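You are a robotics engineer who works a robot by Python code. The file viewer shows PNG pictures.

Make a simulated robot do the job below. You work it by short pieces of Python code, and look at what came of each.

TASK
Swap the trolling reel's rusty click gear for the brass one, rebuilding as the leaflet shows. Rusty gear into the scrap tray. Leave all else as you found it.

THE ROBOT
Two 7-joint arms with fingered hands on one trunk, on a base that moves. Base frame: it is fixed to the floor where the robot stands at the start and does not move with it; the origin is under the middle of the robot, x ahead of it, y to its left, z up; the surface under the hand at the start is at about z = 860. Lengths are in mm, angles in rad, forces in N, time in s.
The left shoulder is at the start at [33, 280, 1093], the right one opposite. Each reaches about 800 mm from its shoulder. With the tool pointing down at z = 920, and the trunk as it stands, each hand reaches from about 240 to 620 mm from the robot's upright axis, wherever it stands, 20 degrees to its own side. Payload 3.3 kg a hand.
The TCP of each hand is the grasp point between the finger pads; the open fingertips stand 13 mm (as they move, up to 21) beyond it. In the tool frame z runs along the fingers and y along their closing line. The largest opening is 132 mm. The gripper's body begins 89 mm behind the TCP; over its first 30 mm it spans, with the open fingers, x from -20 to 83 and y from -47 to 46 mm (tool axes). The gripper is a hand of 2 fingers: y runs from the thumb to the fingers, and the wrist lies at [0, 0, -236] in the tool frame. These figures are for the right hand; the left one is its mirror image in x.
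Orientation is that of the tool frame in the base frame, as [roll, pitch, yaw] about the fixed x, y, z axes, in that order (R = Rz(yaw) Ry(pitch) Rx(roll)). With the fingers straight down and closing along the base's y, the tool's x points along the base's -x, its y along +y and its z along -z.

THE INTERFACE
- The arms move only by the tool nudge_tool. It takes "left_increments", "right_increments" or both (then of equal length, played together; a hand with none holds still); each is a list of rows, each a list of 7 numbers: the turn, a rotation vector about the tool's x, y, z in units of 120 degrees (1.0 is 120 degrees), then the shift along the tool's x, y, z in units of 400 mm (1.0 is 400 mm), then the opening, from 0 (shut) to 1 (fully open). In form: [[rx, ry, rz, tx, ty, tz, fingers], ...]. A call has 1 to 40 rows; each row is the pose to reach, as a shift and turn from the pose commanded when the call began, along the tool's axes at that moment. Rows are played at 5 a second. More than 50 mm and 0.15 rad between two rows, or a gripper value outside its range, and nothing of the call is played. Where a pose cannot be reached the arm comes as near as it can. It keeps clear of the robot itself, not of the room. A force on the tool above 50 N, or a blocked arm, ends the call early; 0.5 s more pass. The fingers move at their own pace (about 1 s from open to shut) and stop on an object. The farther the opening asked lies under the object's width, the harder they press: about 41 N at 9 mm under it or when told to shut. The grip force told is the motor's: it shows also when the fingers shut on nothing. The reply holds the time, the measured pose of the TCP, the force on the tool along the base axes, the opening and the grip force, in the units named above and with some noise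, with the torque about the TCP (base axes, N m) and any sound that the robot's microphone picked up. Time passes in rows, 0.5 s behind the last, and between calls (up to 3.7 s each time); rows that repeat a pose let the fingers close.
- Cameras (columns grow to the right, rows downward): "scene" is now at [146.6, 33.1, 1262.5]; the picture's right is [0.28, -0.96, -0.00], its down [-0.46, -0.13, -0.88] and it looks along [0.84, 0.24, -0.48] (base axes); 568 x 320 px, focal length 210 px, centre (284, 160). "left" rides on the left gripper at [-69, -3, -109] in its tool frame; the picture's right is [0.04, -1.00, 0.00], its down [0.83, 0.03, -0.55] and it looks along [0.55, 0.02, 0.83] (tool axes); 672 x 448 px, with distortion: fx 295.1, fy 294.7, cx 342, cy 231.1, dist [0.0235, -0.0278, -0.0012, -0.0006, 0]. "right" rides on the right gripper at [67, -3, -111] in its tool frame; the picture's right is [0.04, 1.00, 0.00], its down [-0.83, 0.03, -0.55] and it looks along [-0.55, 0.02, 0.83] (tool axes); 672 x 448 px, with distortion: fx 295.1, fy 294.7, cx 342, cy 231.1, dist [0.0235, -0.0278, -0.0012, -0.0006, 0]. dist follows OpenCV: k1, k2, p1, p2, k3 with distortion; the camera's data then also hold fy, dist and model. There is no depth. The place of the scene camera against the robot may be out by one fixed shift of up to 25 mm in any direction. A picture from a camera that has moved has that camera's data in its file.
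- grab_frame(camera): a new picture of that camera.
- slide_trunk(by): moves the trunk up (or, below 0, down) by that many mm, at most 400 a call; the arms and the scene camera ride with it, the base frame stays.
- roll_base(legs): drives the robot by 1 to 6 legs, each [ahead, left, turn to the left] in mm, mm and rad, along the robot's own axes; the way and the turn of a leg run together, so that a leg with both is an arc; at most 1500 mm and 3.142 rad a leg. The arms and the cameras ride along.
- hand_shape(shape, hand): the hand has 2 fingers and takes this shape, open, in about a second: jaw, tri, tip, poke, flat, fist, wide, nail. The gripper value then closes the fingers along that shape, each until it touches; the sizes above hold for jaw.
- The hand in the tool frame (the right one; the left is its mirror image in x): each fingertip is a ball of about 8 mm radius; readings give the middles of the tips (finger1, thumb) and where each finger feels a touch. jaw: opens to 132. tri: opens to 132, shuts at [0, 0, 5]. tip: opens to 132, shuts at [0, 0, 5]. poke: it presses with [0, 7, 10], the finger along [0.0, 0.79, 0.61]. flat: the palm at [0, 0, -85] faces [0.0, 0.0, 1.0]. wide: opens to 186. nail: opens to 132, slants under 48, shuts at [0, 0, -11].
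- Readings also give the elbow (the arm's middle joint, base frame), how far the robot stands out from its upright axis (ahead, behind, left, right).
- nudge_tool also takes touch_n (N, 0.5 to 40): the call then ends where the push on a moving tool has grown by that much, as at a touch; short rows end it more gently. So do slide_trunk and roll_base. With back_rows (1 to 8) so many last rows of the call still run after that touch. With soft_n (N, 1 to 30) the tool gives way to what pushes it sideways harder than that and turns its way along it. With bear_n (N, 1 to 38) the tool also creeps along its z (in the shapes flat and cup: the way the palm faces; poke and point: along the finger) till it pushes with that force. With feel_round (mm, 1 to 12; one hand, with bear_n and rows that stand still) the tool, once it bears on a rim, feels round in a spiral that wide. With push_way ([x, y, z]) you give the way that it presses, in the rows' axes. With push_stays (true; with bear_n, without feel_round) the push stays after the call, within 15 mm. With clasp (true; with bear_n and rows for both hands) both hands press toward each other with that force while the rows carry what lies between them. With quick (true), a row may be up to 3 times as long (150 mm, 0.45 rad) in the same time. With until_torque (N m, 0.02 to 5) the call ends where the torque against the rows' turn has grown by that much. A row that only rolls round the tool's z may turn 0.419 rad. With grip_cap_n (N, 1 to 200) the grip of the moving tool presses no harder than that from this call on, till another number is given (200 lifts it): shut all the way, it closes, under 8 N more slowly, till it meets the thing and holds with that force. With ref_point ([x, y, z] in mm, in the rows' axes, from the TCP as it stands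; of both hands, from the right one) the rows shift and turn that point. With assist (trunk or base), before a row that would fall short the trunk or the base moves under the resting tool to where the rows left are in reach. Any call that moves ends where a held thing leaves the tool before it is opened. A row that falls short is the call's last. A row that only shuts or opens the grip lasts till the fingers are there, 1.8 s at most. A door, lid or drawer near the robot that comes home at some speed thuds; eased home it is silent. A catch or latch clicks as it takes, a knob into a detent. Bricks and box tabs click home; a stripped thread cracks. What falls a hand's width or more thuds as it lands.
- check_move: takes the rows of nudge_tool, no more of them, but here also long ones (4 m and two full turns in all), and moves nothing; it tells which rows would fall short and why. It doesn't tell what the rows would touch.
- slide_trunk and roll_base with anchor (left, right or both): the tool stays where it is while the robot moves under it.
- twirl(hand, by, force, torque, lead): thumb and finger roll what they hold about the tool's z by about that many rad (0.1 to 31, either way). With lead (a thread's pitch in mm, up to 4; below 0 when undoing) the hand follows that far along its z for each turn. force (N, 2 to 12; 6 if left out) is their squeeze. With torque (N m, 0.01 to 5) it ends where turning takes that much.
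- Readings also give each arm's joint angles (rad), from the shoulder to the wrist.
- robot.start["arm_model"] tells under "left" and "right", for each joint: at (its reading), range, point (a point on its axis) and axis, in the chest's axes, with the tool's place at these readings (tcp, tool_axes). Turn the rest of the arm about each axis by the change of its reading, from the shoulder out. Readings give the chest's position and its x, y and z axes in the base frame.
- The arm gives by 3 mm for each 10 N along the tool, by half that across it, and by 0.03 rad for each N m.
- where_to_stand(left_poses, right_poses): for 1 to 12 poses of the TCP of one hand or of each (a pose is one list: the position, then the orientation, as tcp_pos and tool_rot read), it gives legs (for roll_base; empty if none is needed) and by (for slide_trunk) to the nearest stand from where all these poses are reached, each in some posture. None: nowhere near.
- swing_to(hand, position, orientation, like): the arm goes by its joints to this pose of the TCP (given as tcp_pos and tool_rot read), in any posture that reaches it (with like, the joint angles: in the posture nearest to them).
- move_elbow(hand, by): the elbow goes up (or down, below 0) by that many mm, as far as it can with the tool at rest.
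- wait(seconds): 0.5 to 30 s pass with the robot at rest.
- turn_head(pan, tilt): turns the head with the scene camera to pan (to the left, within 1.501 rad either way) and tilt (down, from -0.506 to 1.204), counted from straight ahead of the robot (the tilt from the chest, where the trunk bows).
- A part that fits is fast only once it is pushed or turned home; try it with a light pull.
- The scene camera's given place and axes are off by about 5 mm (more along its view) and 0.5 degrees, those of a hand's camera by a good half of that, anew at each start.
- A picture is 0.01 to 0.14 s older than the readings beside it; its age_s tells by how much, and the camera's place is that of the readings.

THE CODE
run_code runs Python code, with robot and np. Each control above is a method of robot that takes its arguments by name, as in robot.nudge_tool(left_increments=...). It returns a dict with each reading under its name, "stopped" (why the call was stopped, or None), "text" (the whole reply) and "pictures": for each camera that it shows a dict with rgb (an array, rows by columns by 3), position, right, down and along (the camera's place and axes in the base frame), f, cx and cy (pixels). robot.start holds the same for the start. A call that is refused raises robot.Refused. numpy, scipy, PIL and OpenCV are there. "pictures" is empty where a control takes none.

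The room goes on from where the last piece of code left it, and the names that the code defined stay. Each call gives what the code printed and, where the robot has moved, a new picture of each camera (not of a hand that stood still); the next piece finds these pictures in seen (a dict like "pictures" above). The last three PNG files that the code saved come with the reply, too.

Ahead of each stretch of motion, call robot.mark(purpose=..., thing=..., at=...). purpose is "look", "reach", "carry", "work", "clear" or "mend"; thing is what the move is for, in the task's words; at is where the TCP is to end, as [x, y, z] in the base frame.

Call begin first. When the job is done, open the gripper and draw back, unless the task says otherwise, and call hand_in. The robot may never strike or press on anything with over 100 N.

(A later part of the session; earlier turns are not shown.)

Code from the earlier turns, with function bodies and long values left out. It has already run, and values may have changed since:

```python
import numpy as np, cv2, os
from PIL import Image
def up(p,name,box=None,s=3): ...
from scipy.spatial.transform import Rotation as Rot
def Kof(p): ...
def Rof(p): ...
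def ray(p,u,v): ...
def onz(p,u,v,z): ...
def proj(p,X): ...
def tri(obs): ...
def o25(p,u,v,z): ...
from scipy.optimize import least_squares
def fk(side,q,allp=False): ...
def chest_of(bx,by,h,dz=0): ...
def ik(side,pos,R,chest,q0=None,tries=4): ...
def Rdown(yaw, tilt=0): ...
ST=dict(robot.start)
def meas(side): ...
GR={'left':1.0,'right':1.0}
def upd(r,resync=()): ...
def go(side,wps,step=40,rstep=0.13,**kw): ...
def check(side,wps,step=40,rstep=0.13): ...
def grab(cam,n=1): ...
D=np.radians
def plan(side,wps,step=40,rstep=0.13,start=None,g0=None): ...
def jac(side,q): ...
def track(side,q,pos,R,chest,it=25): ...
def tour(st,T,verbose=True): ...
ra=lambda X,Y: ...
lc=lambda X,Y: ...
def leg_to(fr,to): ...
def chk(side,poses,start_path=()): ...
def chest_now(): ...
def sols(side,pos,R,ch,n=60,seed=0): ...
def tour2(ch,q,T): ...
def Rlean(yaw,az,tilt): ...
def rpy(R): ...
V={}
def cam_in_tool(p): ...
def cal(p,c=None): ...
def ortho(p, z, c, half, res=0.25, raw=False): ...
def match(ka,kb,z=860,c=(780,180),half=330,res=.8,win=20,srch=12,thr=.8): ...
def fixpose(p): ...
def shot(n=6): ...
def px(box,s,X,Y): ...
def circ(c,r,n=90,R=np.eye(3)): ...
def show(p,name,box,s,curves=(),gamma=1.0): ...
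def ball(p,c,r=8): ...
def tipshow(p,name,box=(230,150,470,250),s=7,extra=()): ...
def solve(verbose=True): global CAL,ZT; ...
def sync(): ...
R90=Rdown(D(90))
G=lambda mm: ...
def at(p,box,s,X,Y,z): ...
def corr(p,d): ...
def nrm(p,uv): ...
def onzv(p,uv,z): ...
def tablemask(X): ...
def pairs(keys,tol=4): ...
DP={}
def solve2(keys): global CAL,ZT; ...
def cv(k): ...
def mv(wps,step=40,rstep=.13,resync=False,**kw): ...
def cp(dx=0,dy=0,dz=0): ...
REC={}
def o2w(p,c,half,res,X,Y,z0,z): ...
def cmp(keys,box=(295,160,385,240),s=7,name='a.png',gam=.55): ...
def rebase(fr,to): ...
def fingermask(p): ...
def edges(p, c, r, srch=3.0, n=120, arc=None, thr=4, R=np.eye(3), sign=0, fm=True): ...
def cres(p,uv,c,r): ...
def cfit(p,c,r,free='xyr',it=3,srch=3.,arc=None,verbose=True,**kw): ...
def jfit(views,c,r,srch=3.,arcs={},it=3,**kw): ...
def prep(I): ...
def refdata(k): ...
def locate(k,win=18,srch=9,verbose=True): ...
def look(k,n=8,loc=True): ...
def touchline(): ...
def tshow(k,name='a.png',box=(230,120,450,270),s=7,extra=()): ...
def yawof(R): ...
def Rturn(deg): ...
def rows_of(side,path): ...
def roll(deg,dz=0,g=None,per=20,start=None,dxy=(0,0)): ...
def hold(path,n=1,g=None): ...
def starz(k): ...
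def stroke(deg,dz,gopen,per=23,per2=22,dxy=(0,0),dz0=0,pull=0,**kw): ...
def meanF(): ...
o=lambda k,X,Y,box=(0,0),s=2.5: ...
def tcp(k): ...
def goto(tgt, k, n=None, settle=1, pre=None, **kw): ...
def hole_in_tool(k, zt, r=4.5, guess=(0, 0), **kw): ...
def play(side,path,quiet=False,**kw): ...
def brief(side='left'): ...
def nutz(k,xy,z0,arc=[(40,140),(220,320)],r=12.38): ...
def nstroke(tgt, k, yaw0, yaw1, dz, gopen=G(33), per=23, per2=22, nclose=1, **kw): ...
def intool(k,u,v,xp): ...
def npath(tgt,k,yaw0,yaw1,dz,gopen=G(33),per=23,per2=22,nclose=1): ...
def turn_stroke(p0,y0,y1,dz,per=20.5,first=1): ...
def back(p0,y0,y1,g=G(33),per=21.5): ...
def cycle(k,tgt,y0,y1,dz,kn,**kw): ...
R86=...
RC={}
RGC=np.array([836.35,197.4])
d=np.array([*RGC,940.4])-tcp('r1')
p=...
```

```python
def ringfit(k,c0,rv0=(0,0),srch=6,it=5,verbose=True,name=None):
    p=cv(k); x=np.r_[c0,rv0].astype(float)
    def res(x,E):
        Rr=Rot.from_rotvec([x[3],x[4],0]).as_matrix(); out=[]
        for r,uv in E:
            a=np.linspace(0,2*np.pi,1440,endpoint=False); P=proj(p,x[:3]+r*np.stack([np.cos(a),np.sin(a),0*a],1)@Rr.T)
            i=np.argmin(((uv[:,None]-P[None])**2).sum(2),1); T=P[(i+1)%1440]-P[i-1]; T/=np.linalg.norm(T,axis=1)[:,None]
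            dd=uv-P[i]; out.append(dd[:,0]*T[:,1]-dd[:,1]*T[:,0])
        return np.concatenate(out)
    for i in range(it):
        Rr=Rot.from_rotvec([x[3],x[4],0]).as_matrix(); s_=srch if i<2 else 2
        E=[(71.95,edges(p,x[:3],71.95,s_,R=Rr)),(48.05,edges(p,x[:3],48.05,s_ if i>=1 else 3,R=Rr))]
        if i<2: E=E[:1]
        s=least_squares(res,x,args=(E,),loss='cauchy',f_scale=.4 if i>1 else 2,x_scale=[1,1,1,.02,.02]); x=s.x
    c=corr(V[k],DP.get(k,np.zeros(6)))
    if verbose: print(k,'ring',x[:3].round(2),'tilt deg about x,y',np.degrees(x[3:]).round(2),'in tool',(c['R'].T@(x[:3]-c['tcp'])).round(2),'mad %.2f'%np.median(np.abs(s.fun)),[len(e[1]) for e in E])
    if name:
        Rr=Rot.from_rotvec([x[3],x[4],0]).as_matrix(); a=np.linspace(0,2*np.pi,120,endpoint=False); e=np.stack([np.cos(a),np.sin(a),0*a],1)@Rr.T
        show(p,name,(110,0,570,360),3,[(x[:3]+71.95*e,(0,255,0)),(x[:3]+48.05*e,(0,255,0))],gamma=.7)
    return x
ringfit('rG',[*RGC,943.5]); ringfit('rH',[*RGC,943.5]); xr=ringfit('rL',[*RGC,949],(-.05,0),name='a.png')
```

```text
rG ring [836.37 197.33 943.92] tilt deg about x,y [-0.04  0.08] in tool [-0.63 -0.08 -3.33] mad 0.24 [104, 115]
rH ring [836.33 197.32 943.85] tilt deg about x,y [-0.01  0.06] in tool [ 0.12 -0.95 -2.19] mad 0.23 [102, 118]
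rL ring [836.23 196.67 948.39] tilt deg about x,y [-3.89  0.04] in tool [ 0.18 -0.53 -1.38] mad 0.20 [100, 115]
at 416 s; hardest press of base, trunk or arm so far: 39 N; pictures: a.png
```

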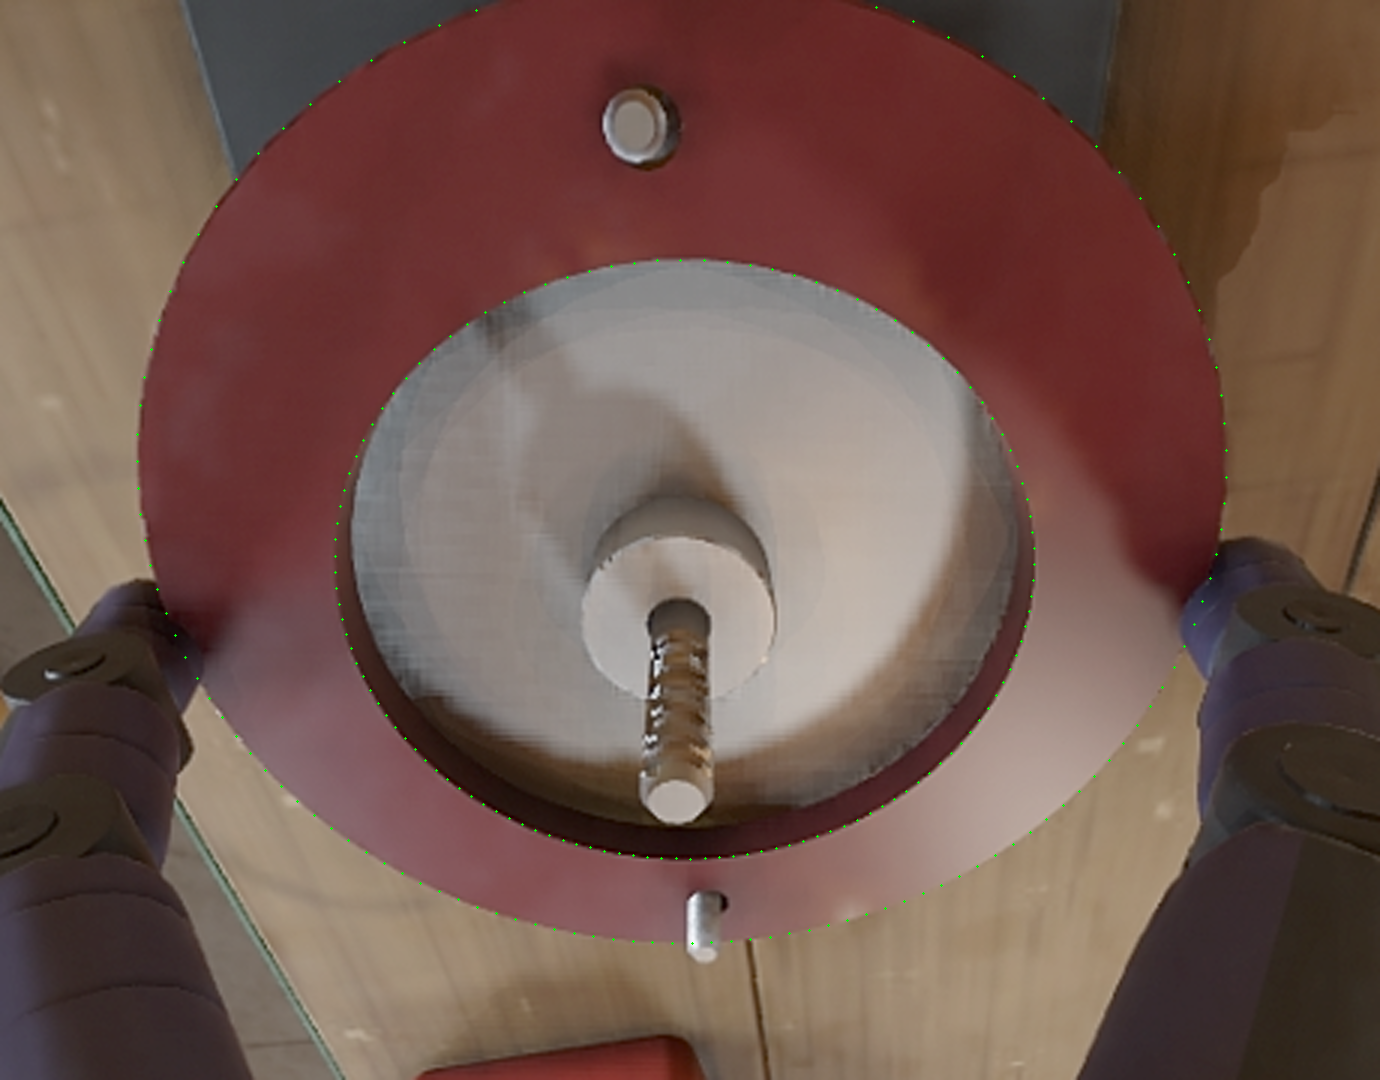

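```python
mv([dict(p=cp(1.5,.2,0),n=1),dict(p=cp(1.5,.2,7),n=3),dict(n=1)]); touchline()
p=look('rM',4); xr=ringfit('rM',xr[:3]+[1,0,7],xr[3:],name='a.png')
```

```text
t 417.1 pos [838.5 197.1 954.7] yaw 86.1 F [1.0, -0.1, -1.4] M [0.0, -0.01, -0.02] w 137.3 gf 11.1 q [-0.85  2.37  0.44  2.05 -0.84  0.18  0.74] 
   cam-tcp [837.9  196.84 954.53] yaw 86.26 lean [-3.1  1.7] cmd [839.16 197.34 954.57] tips [[0.1, 75.7, 3.9], [0.0, -79.1, 2.3]]
['left_touch: [[1.4, 70.6, -2.6], [-0.6, -73.0, -1.4]]']
loc rM n 53 tcp [837.79 196.93 954.89] yaw 86.19 lean [-3.   2.6] d [-0.1  0.1  0.4  0.9 -0.1 -1.3] sd [0.26 0.23 0.26] res 0.14
rM ring [836.74 197.07 956.09] tilt deg about x,y [-0.88  0.04] in tool [ 0.07 -1.06 -1.19] mad 0.21 [102, 116]
at 417 s; hardest press of base, trunk or arm so far: 39 N; pictures: scene, left, a.png
```

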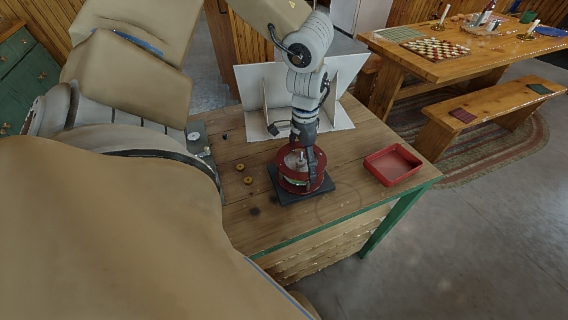

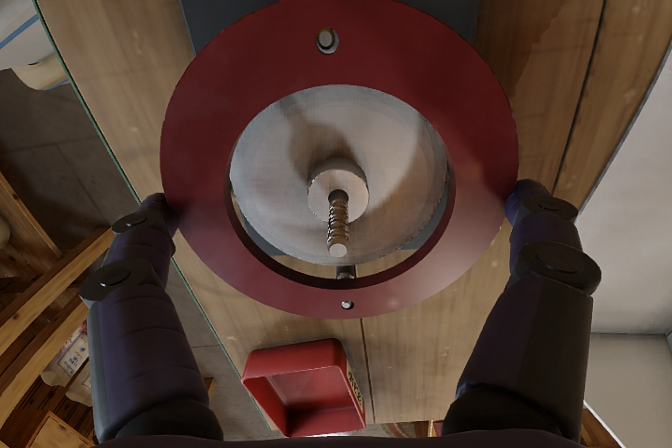

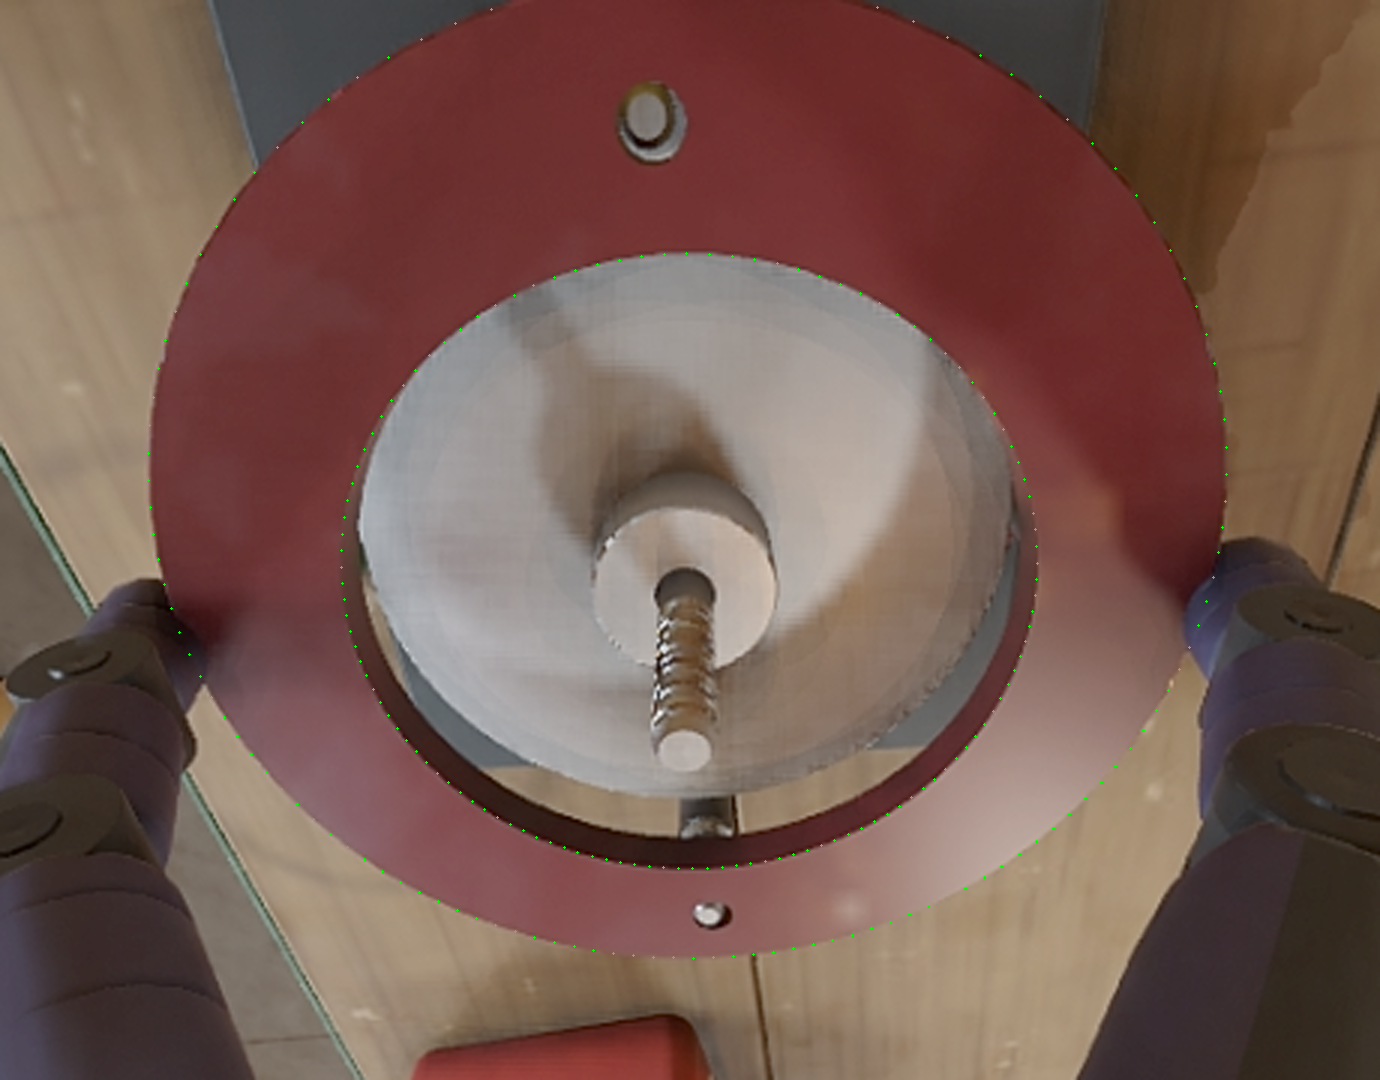

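```python
wps=[dict(p=cp(.6,0,10),n=3),dict(p=cp(.6,0,24),n=1),dict(p=cp(0,-3,52),n=2),dict(p=[812,70,1003],R=Rdown(D(88)),step=30),dict(p=[765,-80,950],R=R90,step=30),dict(p=[754,-118,905],step=20),dict(n=1)]
t=check('left',wps)
if t.startswith('every'):
    mv(wps); touchline()
    p=look('rP',4); xr=ringfit('rP',tcp('rP')+[0,0,1.2],(0,0),name='a.png')
    Image.fromarray(ortho(p,876,[754,-118],110,.25)).save('b.png')
```

```text
every row is in reach
left fingertips at the last pose, as now bent (base frame): [[830.0, -119.0, 901.0], [674.0, -119.0, 903.0]]
t 421.5 pos [ 754.8 -119.3  904.9] yaw 90.1 F [-0.4, -1.1, -1.7] M [0.03, 0.02, -0.03] w 137.0 gf 11.1 q [ 0.64  2.18 -1.61  2.28 -0.59 -0.1  -0.21] 
   cam-tcp [ 753.62 -120.96  905.07] yaw 90.09 lean [-1.   0.5] cmd [ 754. -118.  905.] tips [[0.3, 75.8, 4.4], [-0.2, -79.7, 1.5]]
['left_touch: [[0.7, 68.8, -0.9], [-1.4, -73.9, -0.6]]']
loc rP n 30 tcp [ 753.35 -119.73  904.7 ] yaw 90.17 lean [-0.6  0.1] d [-0.3  1.2 -0.4 -0.4 -0.4  1.5] sd [0.29 0.21 0.29] res 0.22
rP ring [ 750.82 -119.7   905.54] tilt deg about x,y [-1.    0.15] in tool [ 0.04 -2.53 -0.84] mad 0.20 [100, 114]
at 422 s; hardest press of base, trunk or arm so far: 39 N; pictures: scene, left, a.png, b.png
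```

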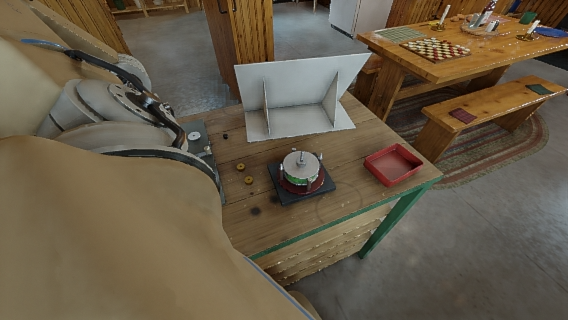

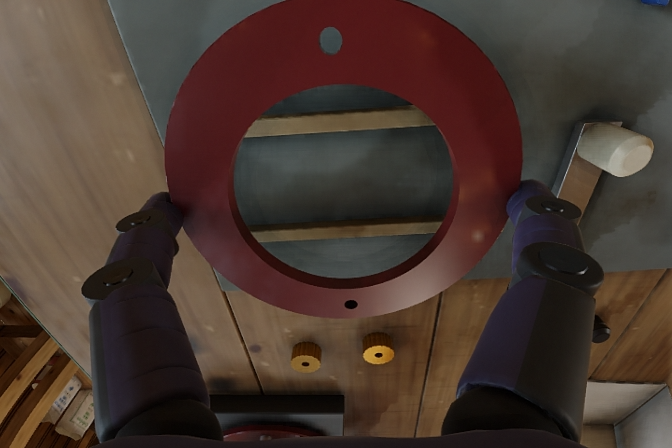

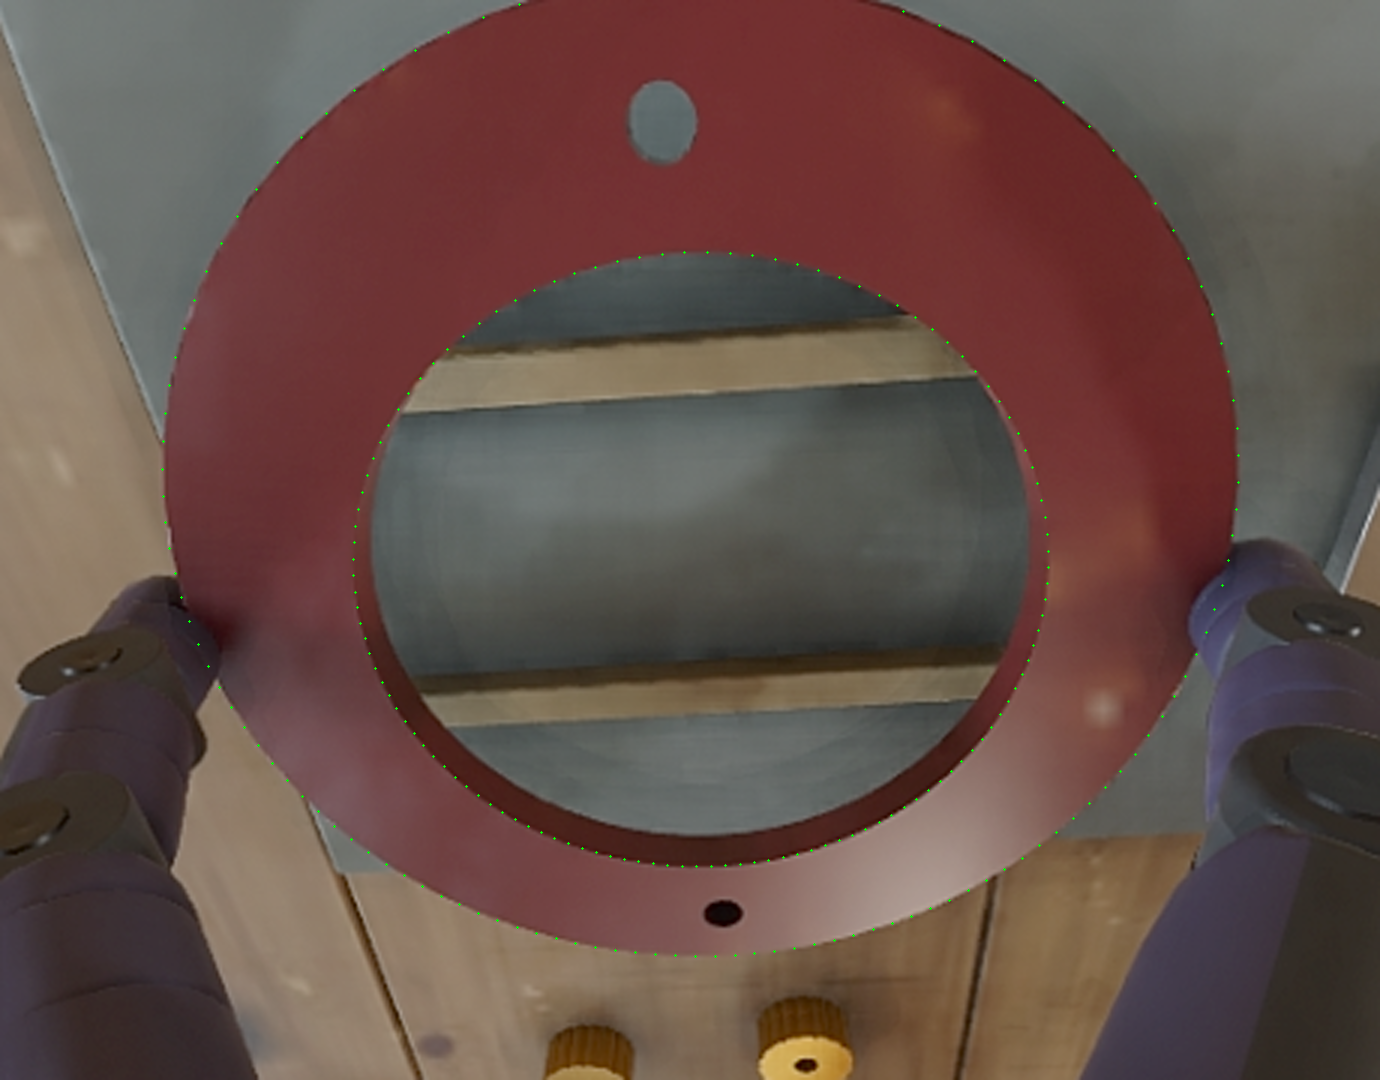

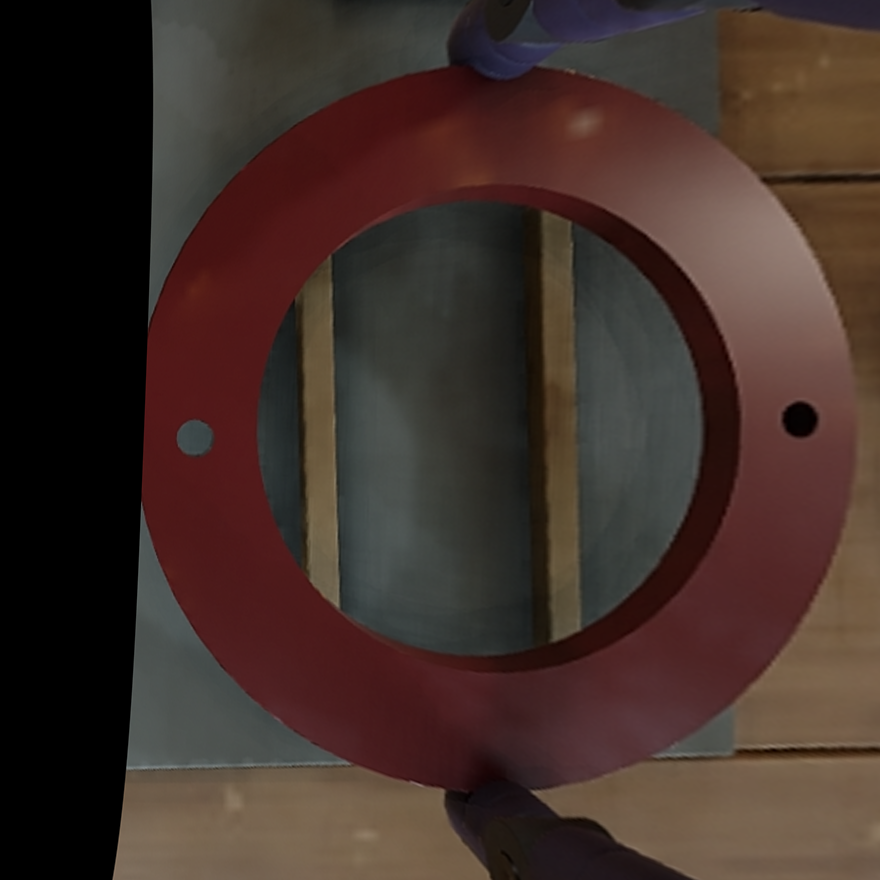

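```python
mv([dict(p=cp(3,1.8,-17),n=3)])
mv([dict(p=cp(0,0,-9),step=1.5)],touch_n=2.5); touchline()
p=look('rD',4); xr=ringfit('rD',tcp('rD')+[-2.5,0,1.2],(0,0),name='a.png')
```

```text
t 422.5 pos [ 756.7 -118.2  888.4] yaw 90.1 F [0.6, -0.2, -1.4] M [-0.01, 0.0, 0.0] w 132.3 gf 11.2 q [ 0.64  2.12 -1.65  2.26 -0.56 -0.15 -0.21] 
   cam-tcp [ 756.12 -117.68  887.53] yaw 90.12 lean [-2.5 -1.5] cmd [ 757.  -116.2  888. ] tips [[0.3, 75.8, 4.4], [-0.2, -79.7, 1.5]]
t 424.0 pos [ 756.5 -116.   883.9] yaw 90.1 F [-0.6, -0.5, -0.7] M [0.0, -0.02, 0.01] w 132.4 gf 10.8 q [ 0.64  2.1  -1.66  2.25 -0.56 -0.16 -0.21] STOP stopped in row 5 (left hand): the force on the tool changed by as much as was asked; the commanded pose now li
   cam-tcp [ 756.76 -115.69  883.35] yaw 90.11 lean [-2.2  0.2] cmd [ 757.  -116.2  883.9] tips [[-0.4, 76.5, 4.4], [-0.3, -80.2, 1.8]]
['left_touch: [[0.7, 70.6, -1.1], [-0.3, -73.7, -0.7]]']
loc rD n 21 tcp [ 756.05 -116.09  883.48] yaw 90.18 lean [-1.4  0.3] d [-0.7 -0.4  0.1  0.1 -0.9  1.2] sd [0.28 0.26 0.29] res 0.26
rD ring [ 753.76 -116.02  884.54] tilt deg about x,y [-0.1  -0.04] in tool [ 0.09 -2.29 -1.06] mad 0.19 [101, 113]
at 424 s; hardest press of base, trunk or arm so far: 39 N; pictures: scene, left, a.png
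```

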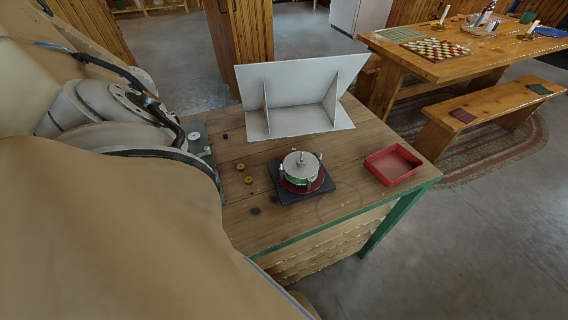

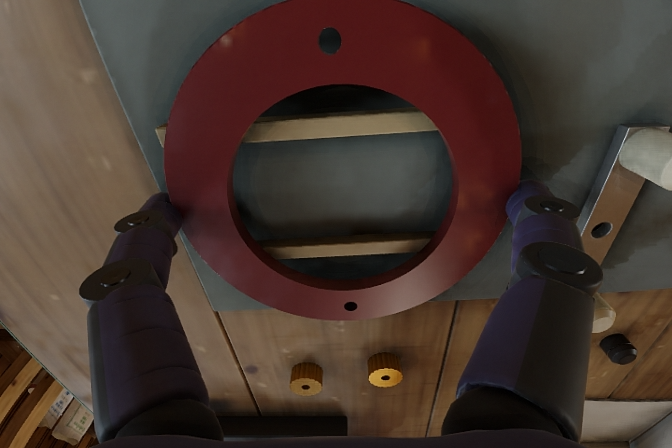

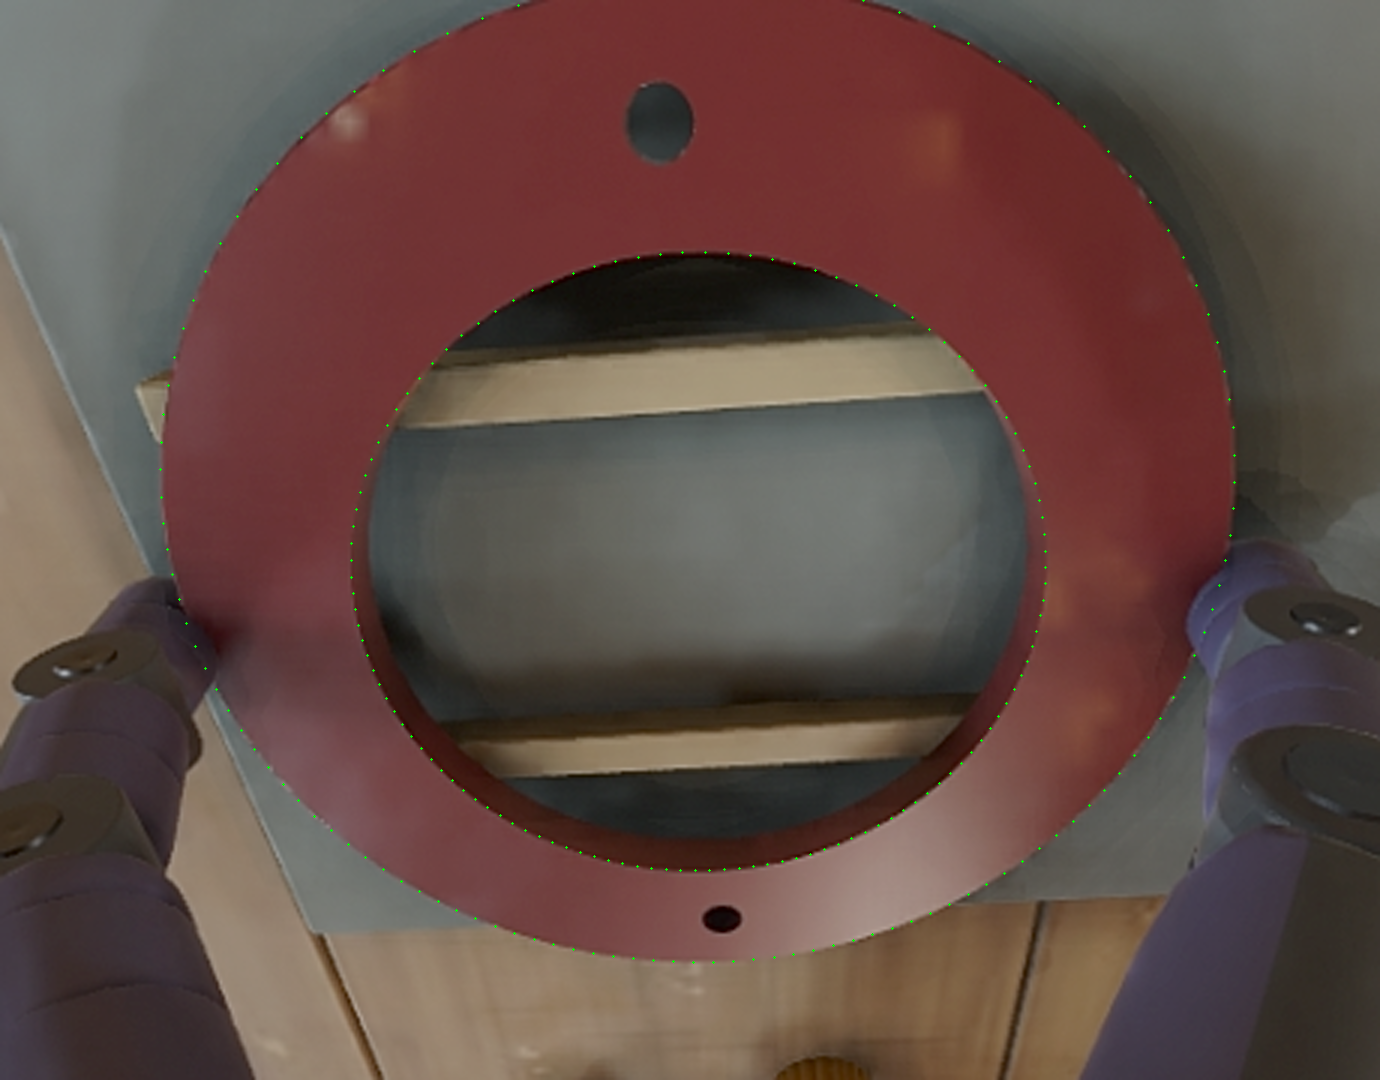

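```python
REC['ring'].update(park=tcp('rD').copy(),c=xr[:3].copy(),parkyaw=90.1)
robot.mark(purpose='clear',thing='red ring',at=[757,-114,935])
mv([dict(g=.85,n=1),dict(p=cp(0,0,16),n=1),dict(p=cp(0,2,50),n=1)])
p=look('rU',4); xr=ringfit('rU',xr[:3],(0,0)); REC['ring']['c']=xr[:3].copy()
AX=np.array([837.2,196.5])
robot.mark(purpose='reach',thing='spool',at=[*AX,949])
wps=[dict(p=[790,10,1005],g=.6),dict(p=[825,140,1018],R=R86,g=.4),dict(p=[*AX,1010],g=.4),dict(n=1)]
if check('left',wps).startswith('every'):
    mv(wps,step=45)
    r=robot.hand_shape(shape='jaw',hand='left'); upd(r); GR['left']=1.0; brief(); print(ST['left_fingertips'])
    p=look('s0',6)
    cfit(p,[*AX,985.5],3.2,'xy',srch=2); cfit(p,[*AX,950],13,'xyr');  cfit(p,[*AX,935],50,'xyr',srch=6)
    Image.fromarray(V['s0']['rgb']).resize((1344,896),Image.BICUBIC).save('a.png')
s=grab('scene',8); show(s,'b.png',(255,125,345,215),10,gamma=.8);
```

```text
t 426.1 pos [ 757.2 -116.   931.9] yaw 90.1 F [0.0, 0.1, -0.4] M [0.03, 0.0, 0.01] w 160.2 gf 0.0 q [ 0.61  2.26 -1.51  2.33 -0.65 -0.04 -0.17] 
   cam-tcp [ 756.81 -115.75  931.48] yaw 90.11 lean [-1.9 -2.1] cmd [ 757.  -114.2  933.9] tips [[-0.2, 87.3, -3.0], [-0.1, -88.0, -3.5]]
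loc rU n 55 tcp [ 755.44 -115.62  931.56] yaw 90.16 lean [-2.3 -0.4] d [-1.4  0.1  0.1  1.7  0.4  0.9] sd [0.24 0.18 0.23] res 0.21
rU ring [ 753.86 -115.75  884.31] tilt deg about x,y [-0.11  0.16] in tool [-0.1  -1.47 47.25] mad 0.19 [116, 116]
every row is in reach
left fingertips at the last pose, as now bent (base frame): [[923.0, 189.0, 1013.0], [749.0, 201.0, 1014.0]]
t 428.7 pos [ 838.7  194.9 1009.9] yaw 86.1 F [-0.9, -0.6, -0.1] M [-0.01, 0.01, 0.0] w 74.9 gf 0.0 q [-0.65  2.38  0.42  2.08 -0.91  0.33  0.75] 
   cam-tcp [ 839.4   196.92 1008.85] yaw 86.34 lean [3.3 4.2] cmd [ 837.2  196.5 1010. ] tips [[-0.1, 43.9, 4.8], [-0.2, -46.4, 4.9]]
t 429.6 pos [ 837.   196.3 1010.6] yaw 86.1 F [0.2, -0.6, 0.4] M [0.03, 0.0, 0.02] w 126.8 gf 0.1 q [-0.65  2.38  0.42  2.08 -0.91  0.33  0.75] 
[[-0.5, 72.6, 6.1], [0.4, -73.0, 5.4]]
loc s0 n 106 tcp [ 837.59  195.97 1010.18] yaw 86.24 lean [2.1 4.8] d [-2.  -1.5  1.3 -0.3  0.4 -1.5] sd [0.27 0.21 0.18] res 0.12
fit {'x': 836.79, 'y': 196.05, 'z': 985.5, 'r': 3.2} n 106 mad 0.20
fit {'x': 837.51, 'y': 194.97, 'z': 950.0, 'r': 13.77} n 105 mad 0.17
fit {'x': 837.39, 'y': 195.33, 'z': 935.0, 'r': 51.35} n 119 mad 0.13
at 430 s; hardest press of base, trunk or arm so far: 39 N; pictures: scene, left, a.png, b.png
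```

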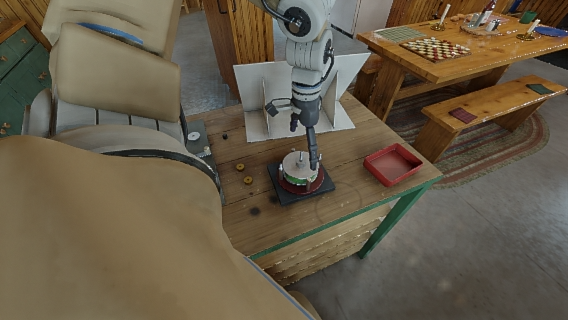

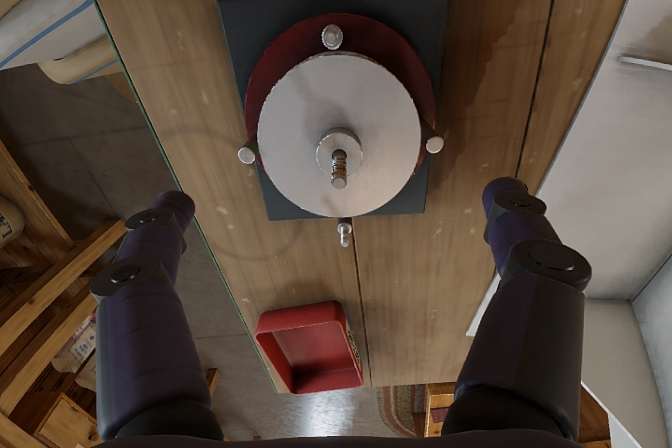

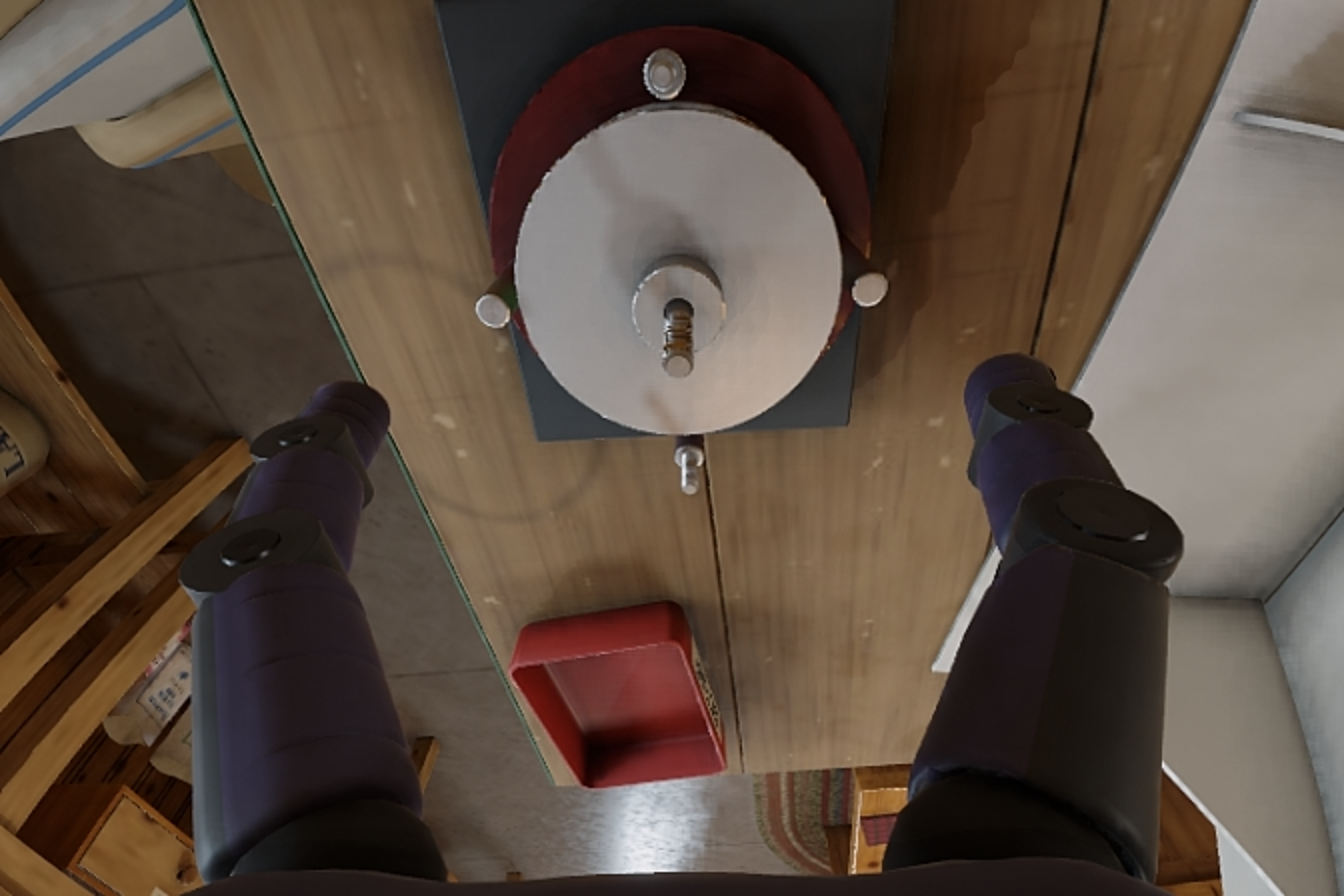

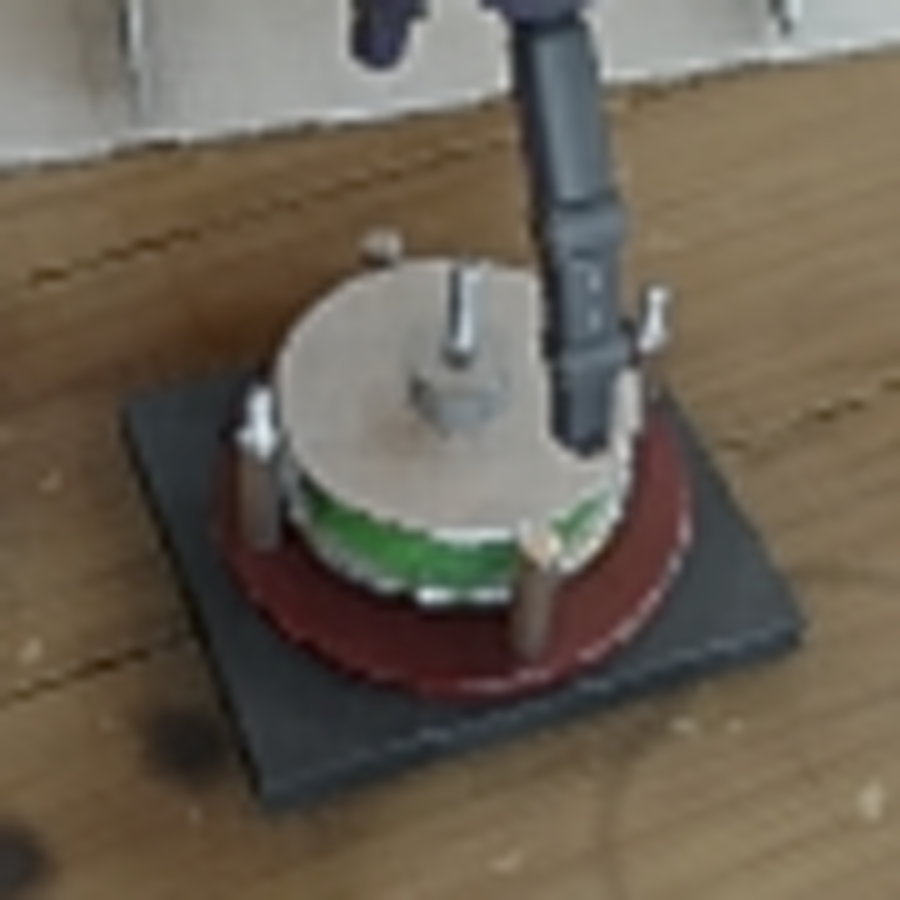

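```python
d=np.array([837.3,195.8,958])-tcp('s0')
mv([dict(p=cp(d[0],d[1],-20),g=G(70),n=2),dict(p=cp(*d),g=G(42),n=3),dict(n=1)])
p=look('s1',6)
vs={k:cv(k) for k in('s0','s1')}
fl=jfit(vs,[837.4,195.5,935],51.35); hb=jfit(vs,[837.4,195.5,950.5],13.7,arcs={'s0':[(150,400)],'s1':[(150,400)]}); ax=jfit(vs,[837,196.2,985.5],3.2,srch=2)
show(p,'a.png',(220,100,460,330),5,[(circ(fl[:3],fl[3]),(0,255,0)),(circ(hb[:3],hb[3]),(0,255,0)),(circ(ax[:3],ax[3]),(255,0,0))],gamma=.8);
```

```text
t 431.3 pos [838.1 195.  958.5] yaw 86.1 F [1.0, 0.6, 1.0] M [0.0, -0.01, -0.02] w 47.9 gf 0.1 q [-0.82  2.37  0.41  2.06 -0.82  0.19  0.74] 
   cam-tcp [835.67 193.91 957.68] yaw 86.20 lean [2.3 3.3] cmd [836.91 196.33 957.82] tips [[-0.5, 30.4, 6.0], [0.0, -35.0, 5.1]]
loc s1 n 79 tcp [836.24 194.82 957.61] yaw 86.20 lean [1.9 3. ] d [ 0.6  0.9 -0.1 -0.3  0.4 -0.1] sd [0.22 0.17 0.2 ] res 0.12
jfit [837.37 195.56 934.34  51.52] mad [0.14, 0.08]
jfit [837.55 194.52 950.48  13.5 ] mad [0.12, 0.14]
jfit [837.05 195.67 986.38   2.97] mad [0.13, 0.07]
at 431 s; hardest press of base, trunk or arm so far: 39 N; pictures: scene, left, a.png
```

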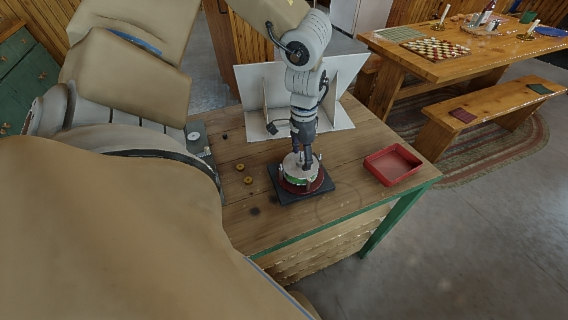

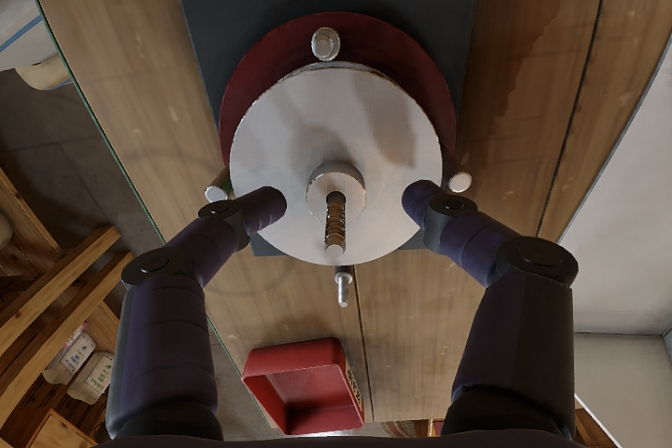

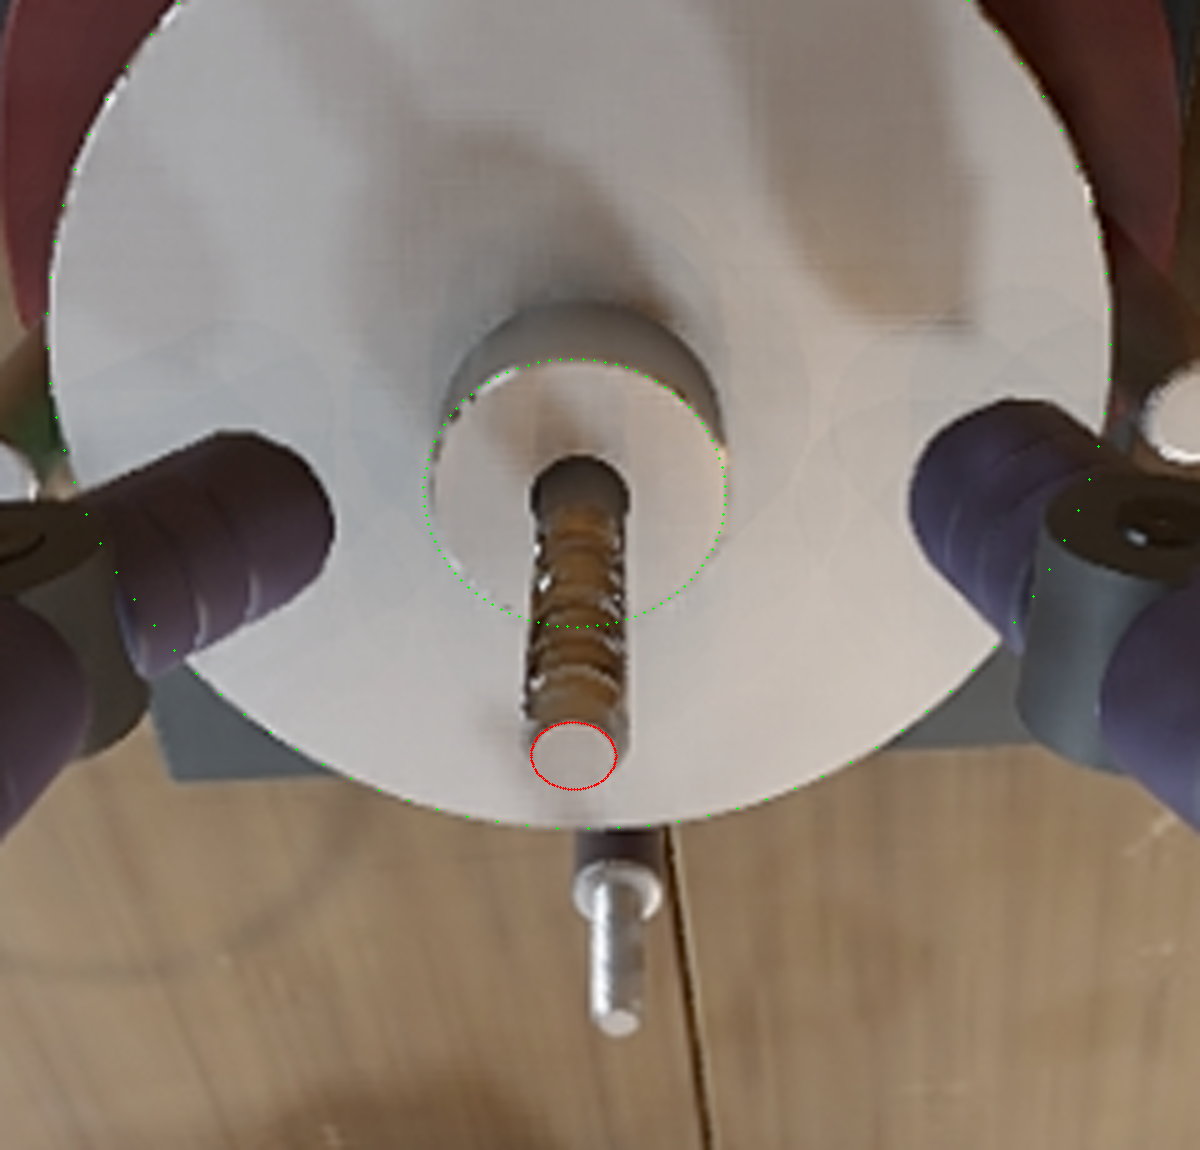

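```python
AX=np.array([837.15,195.9])
d=np.array([837.3,195.6,948.6])-tcp('s1')
mv([dict(p=cp(*d),g=G(36),n=2),dict(n=1)])
look('sG',4)
d=np.array([837.3,195.6,948.6])-tcp('sG'); print(d)
mv(([dict(p=cp(*d),n=1)] if np.linalg.norm(d)>.6 else [])+[dict(g=0,n=1),dict(n=1)],grip_cap_n=13); touchline()
p=look('sH',4); REC['spool']=dict(tcp=tcp('sH').copy(),yaw=86.2)
def discfit(k,c0,r0,rv0=(0,0),srch=5,it=4,verbose=True,name=None,arc=None,box=(200,30,480,330),s=4):
    p=cv(k); x=np.r_[c0,rv0].astype(float); a=np.linspace(0,2*np.pi,1440,endpoint=False); e0=np.stack([np.cos(a),np.sin(a),0*a],1)
    def res(x,uv):
        Rr=Rot.from_rotvec([x[3],x[4],0]).as_matrix(); P=proj(p,x[:3]+r0*e0@Rr.T)
        i=np.argmin(((uv[:,None]-P[None])**2).sum(2),1); T=P[(i+1)%1440]-P[i-1]; T/=np.linalg.norm(T,axis=1)[:,None]
        dd=uv-P[i]; return dd[:,0]*T[:,1]-dd[:,1]*T[:,0]
    for i in range(it):
        uv=edges(p,x[:3],r0,srch if i<2 else 1.5,R=Rot.from_rotvec([x[3],x[4],0]).as_matrix(),arc=arc,n=180)
        so=least_squares(res,x,args=(uv,),loss='cauchy',f_scale=.4 if i>1 else 1.5,x_scale=[1,1,1,.02,.02]); x=so.x
    c=corr(V[k],DP.get(k,np.zeros(6)))
    if verbose: print(k,'disc',x[:3].round(2),'tilt deg about x,y',np.degrees(x[3:]).round(2),'in tool',(c['R'].T@(x[:3]-c['tcp'])).round(2),'mad %.2f'%np.median(np.abs(so.fun)),len(uv))
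    if name: show(p,name,box,s,[(x[:3]+r0*e0[::12]@Rot.from_rotvec([x[3],x[4],0]).as_matrix().T,(0,255,0))],gamma=.8)
    return x
for k in('s0','s1','sG'): discfit(k,fl[:3],51.5)
xs=discfit('sH',fl[:3],51.5,name='a.png')
```

```text
t 432.4 pos [838.  196.  948.1] yaw 86.1 F [0.4, 0.7, -0.6] M [-0.04, 0.02, 0.02] w 35.4 gf 0.0 q [-0.86  2.38  0.41  2.05 -0.81  0.17  0.74] 
   cam-tcp [837.67 195.65 947.74] yaw 86.20 lean [1.5 2.8] cmd [837.98 197.11 948.81] tips [[-0.5, 25.7, 5.6], [-1.1, -25.8, 4.3]]
loc sG n 57 tcp [837.23 195.44 948.77] yaw 86.19 lean [1.4 2.5] d [-0.4 -0.2  1.  -0.2  0.1 -0.1] sd [0.24 0.2  0.23] res 0.12
[ 0.074  0.158 -0.171]
t 433.6 pos [837.8 196.1 947.6] yaw 86.1 F [-0.4, 0.0, 0.9] M [-0.01, -0.04, 0.0] w 24.4 gf 13.0 q [-0.86  2.38  0.41  2.05 -0.81  0.17  0.74] 
   | left_mean force: [0.08, -0.34, 0.09]
   cam-tcp [837.61 195.65 947.24] yaw 86.20 lean [1.9 2.8] cmd [837.98 197.11 948.81] tips [[-0.3, 18.9, 5.0], [-0.3, -19.1, 3.8]]
['left_touch: [[0.9, 15.0, 4.6], [-1.2, -12.8, 4.3]]']
loc sH n 55 tcp [837.16 195.45 948.18] yaw 86.20 lean [1.7 3. ] d [-0.5 -0.2  0.9  0.2  0.2  0. ] sd [0.24 0.2  0.23] res 0.16
s0 disc [837.41 195.55 934.83] tilt deg about x,y [-0.7   0.02] in tool [-0.81 -0.29 75.35] mad 0.15 178
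s1 disc [837.3  195.55 934.51] tilt deg about x,y [-0.16  0.01] in tool [ 0.72  0.97 23.11] mad 0.17 147
sG disc [837.36 195.57 934.58] tilt deg about x,y [-0.22  0.11] in tool [ 0.1   0.1  14.19] mad 0.17 149
sH disc [837.46 195.42 934.48] tilt deg about x,y [0.22 0.13] in tool [-0.05  0.28 13.7 ] mad 0.14 139
at 434 s; hardest press of base, trunk or arm so far: 39 N; pictures: scene, left, a.png
```

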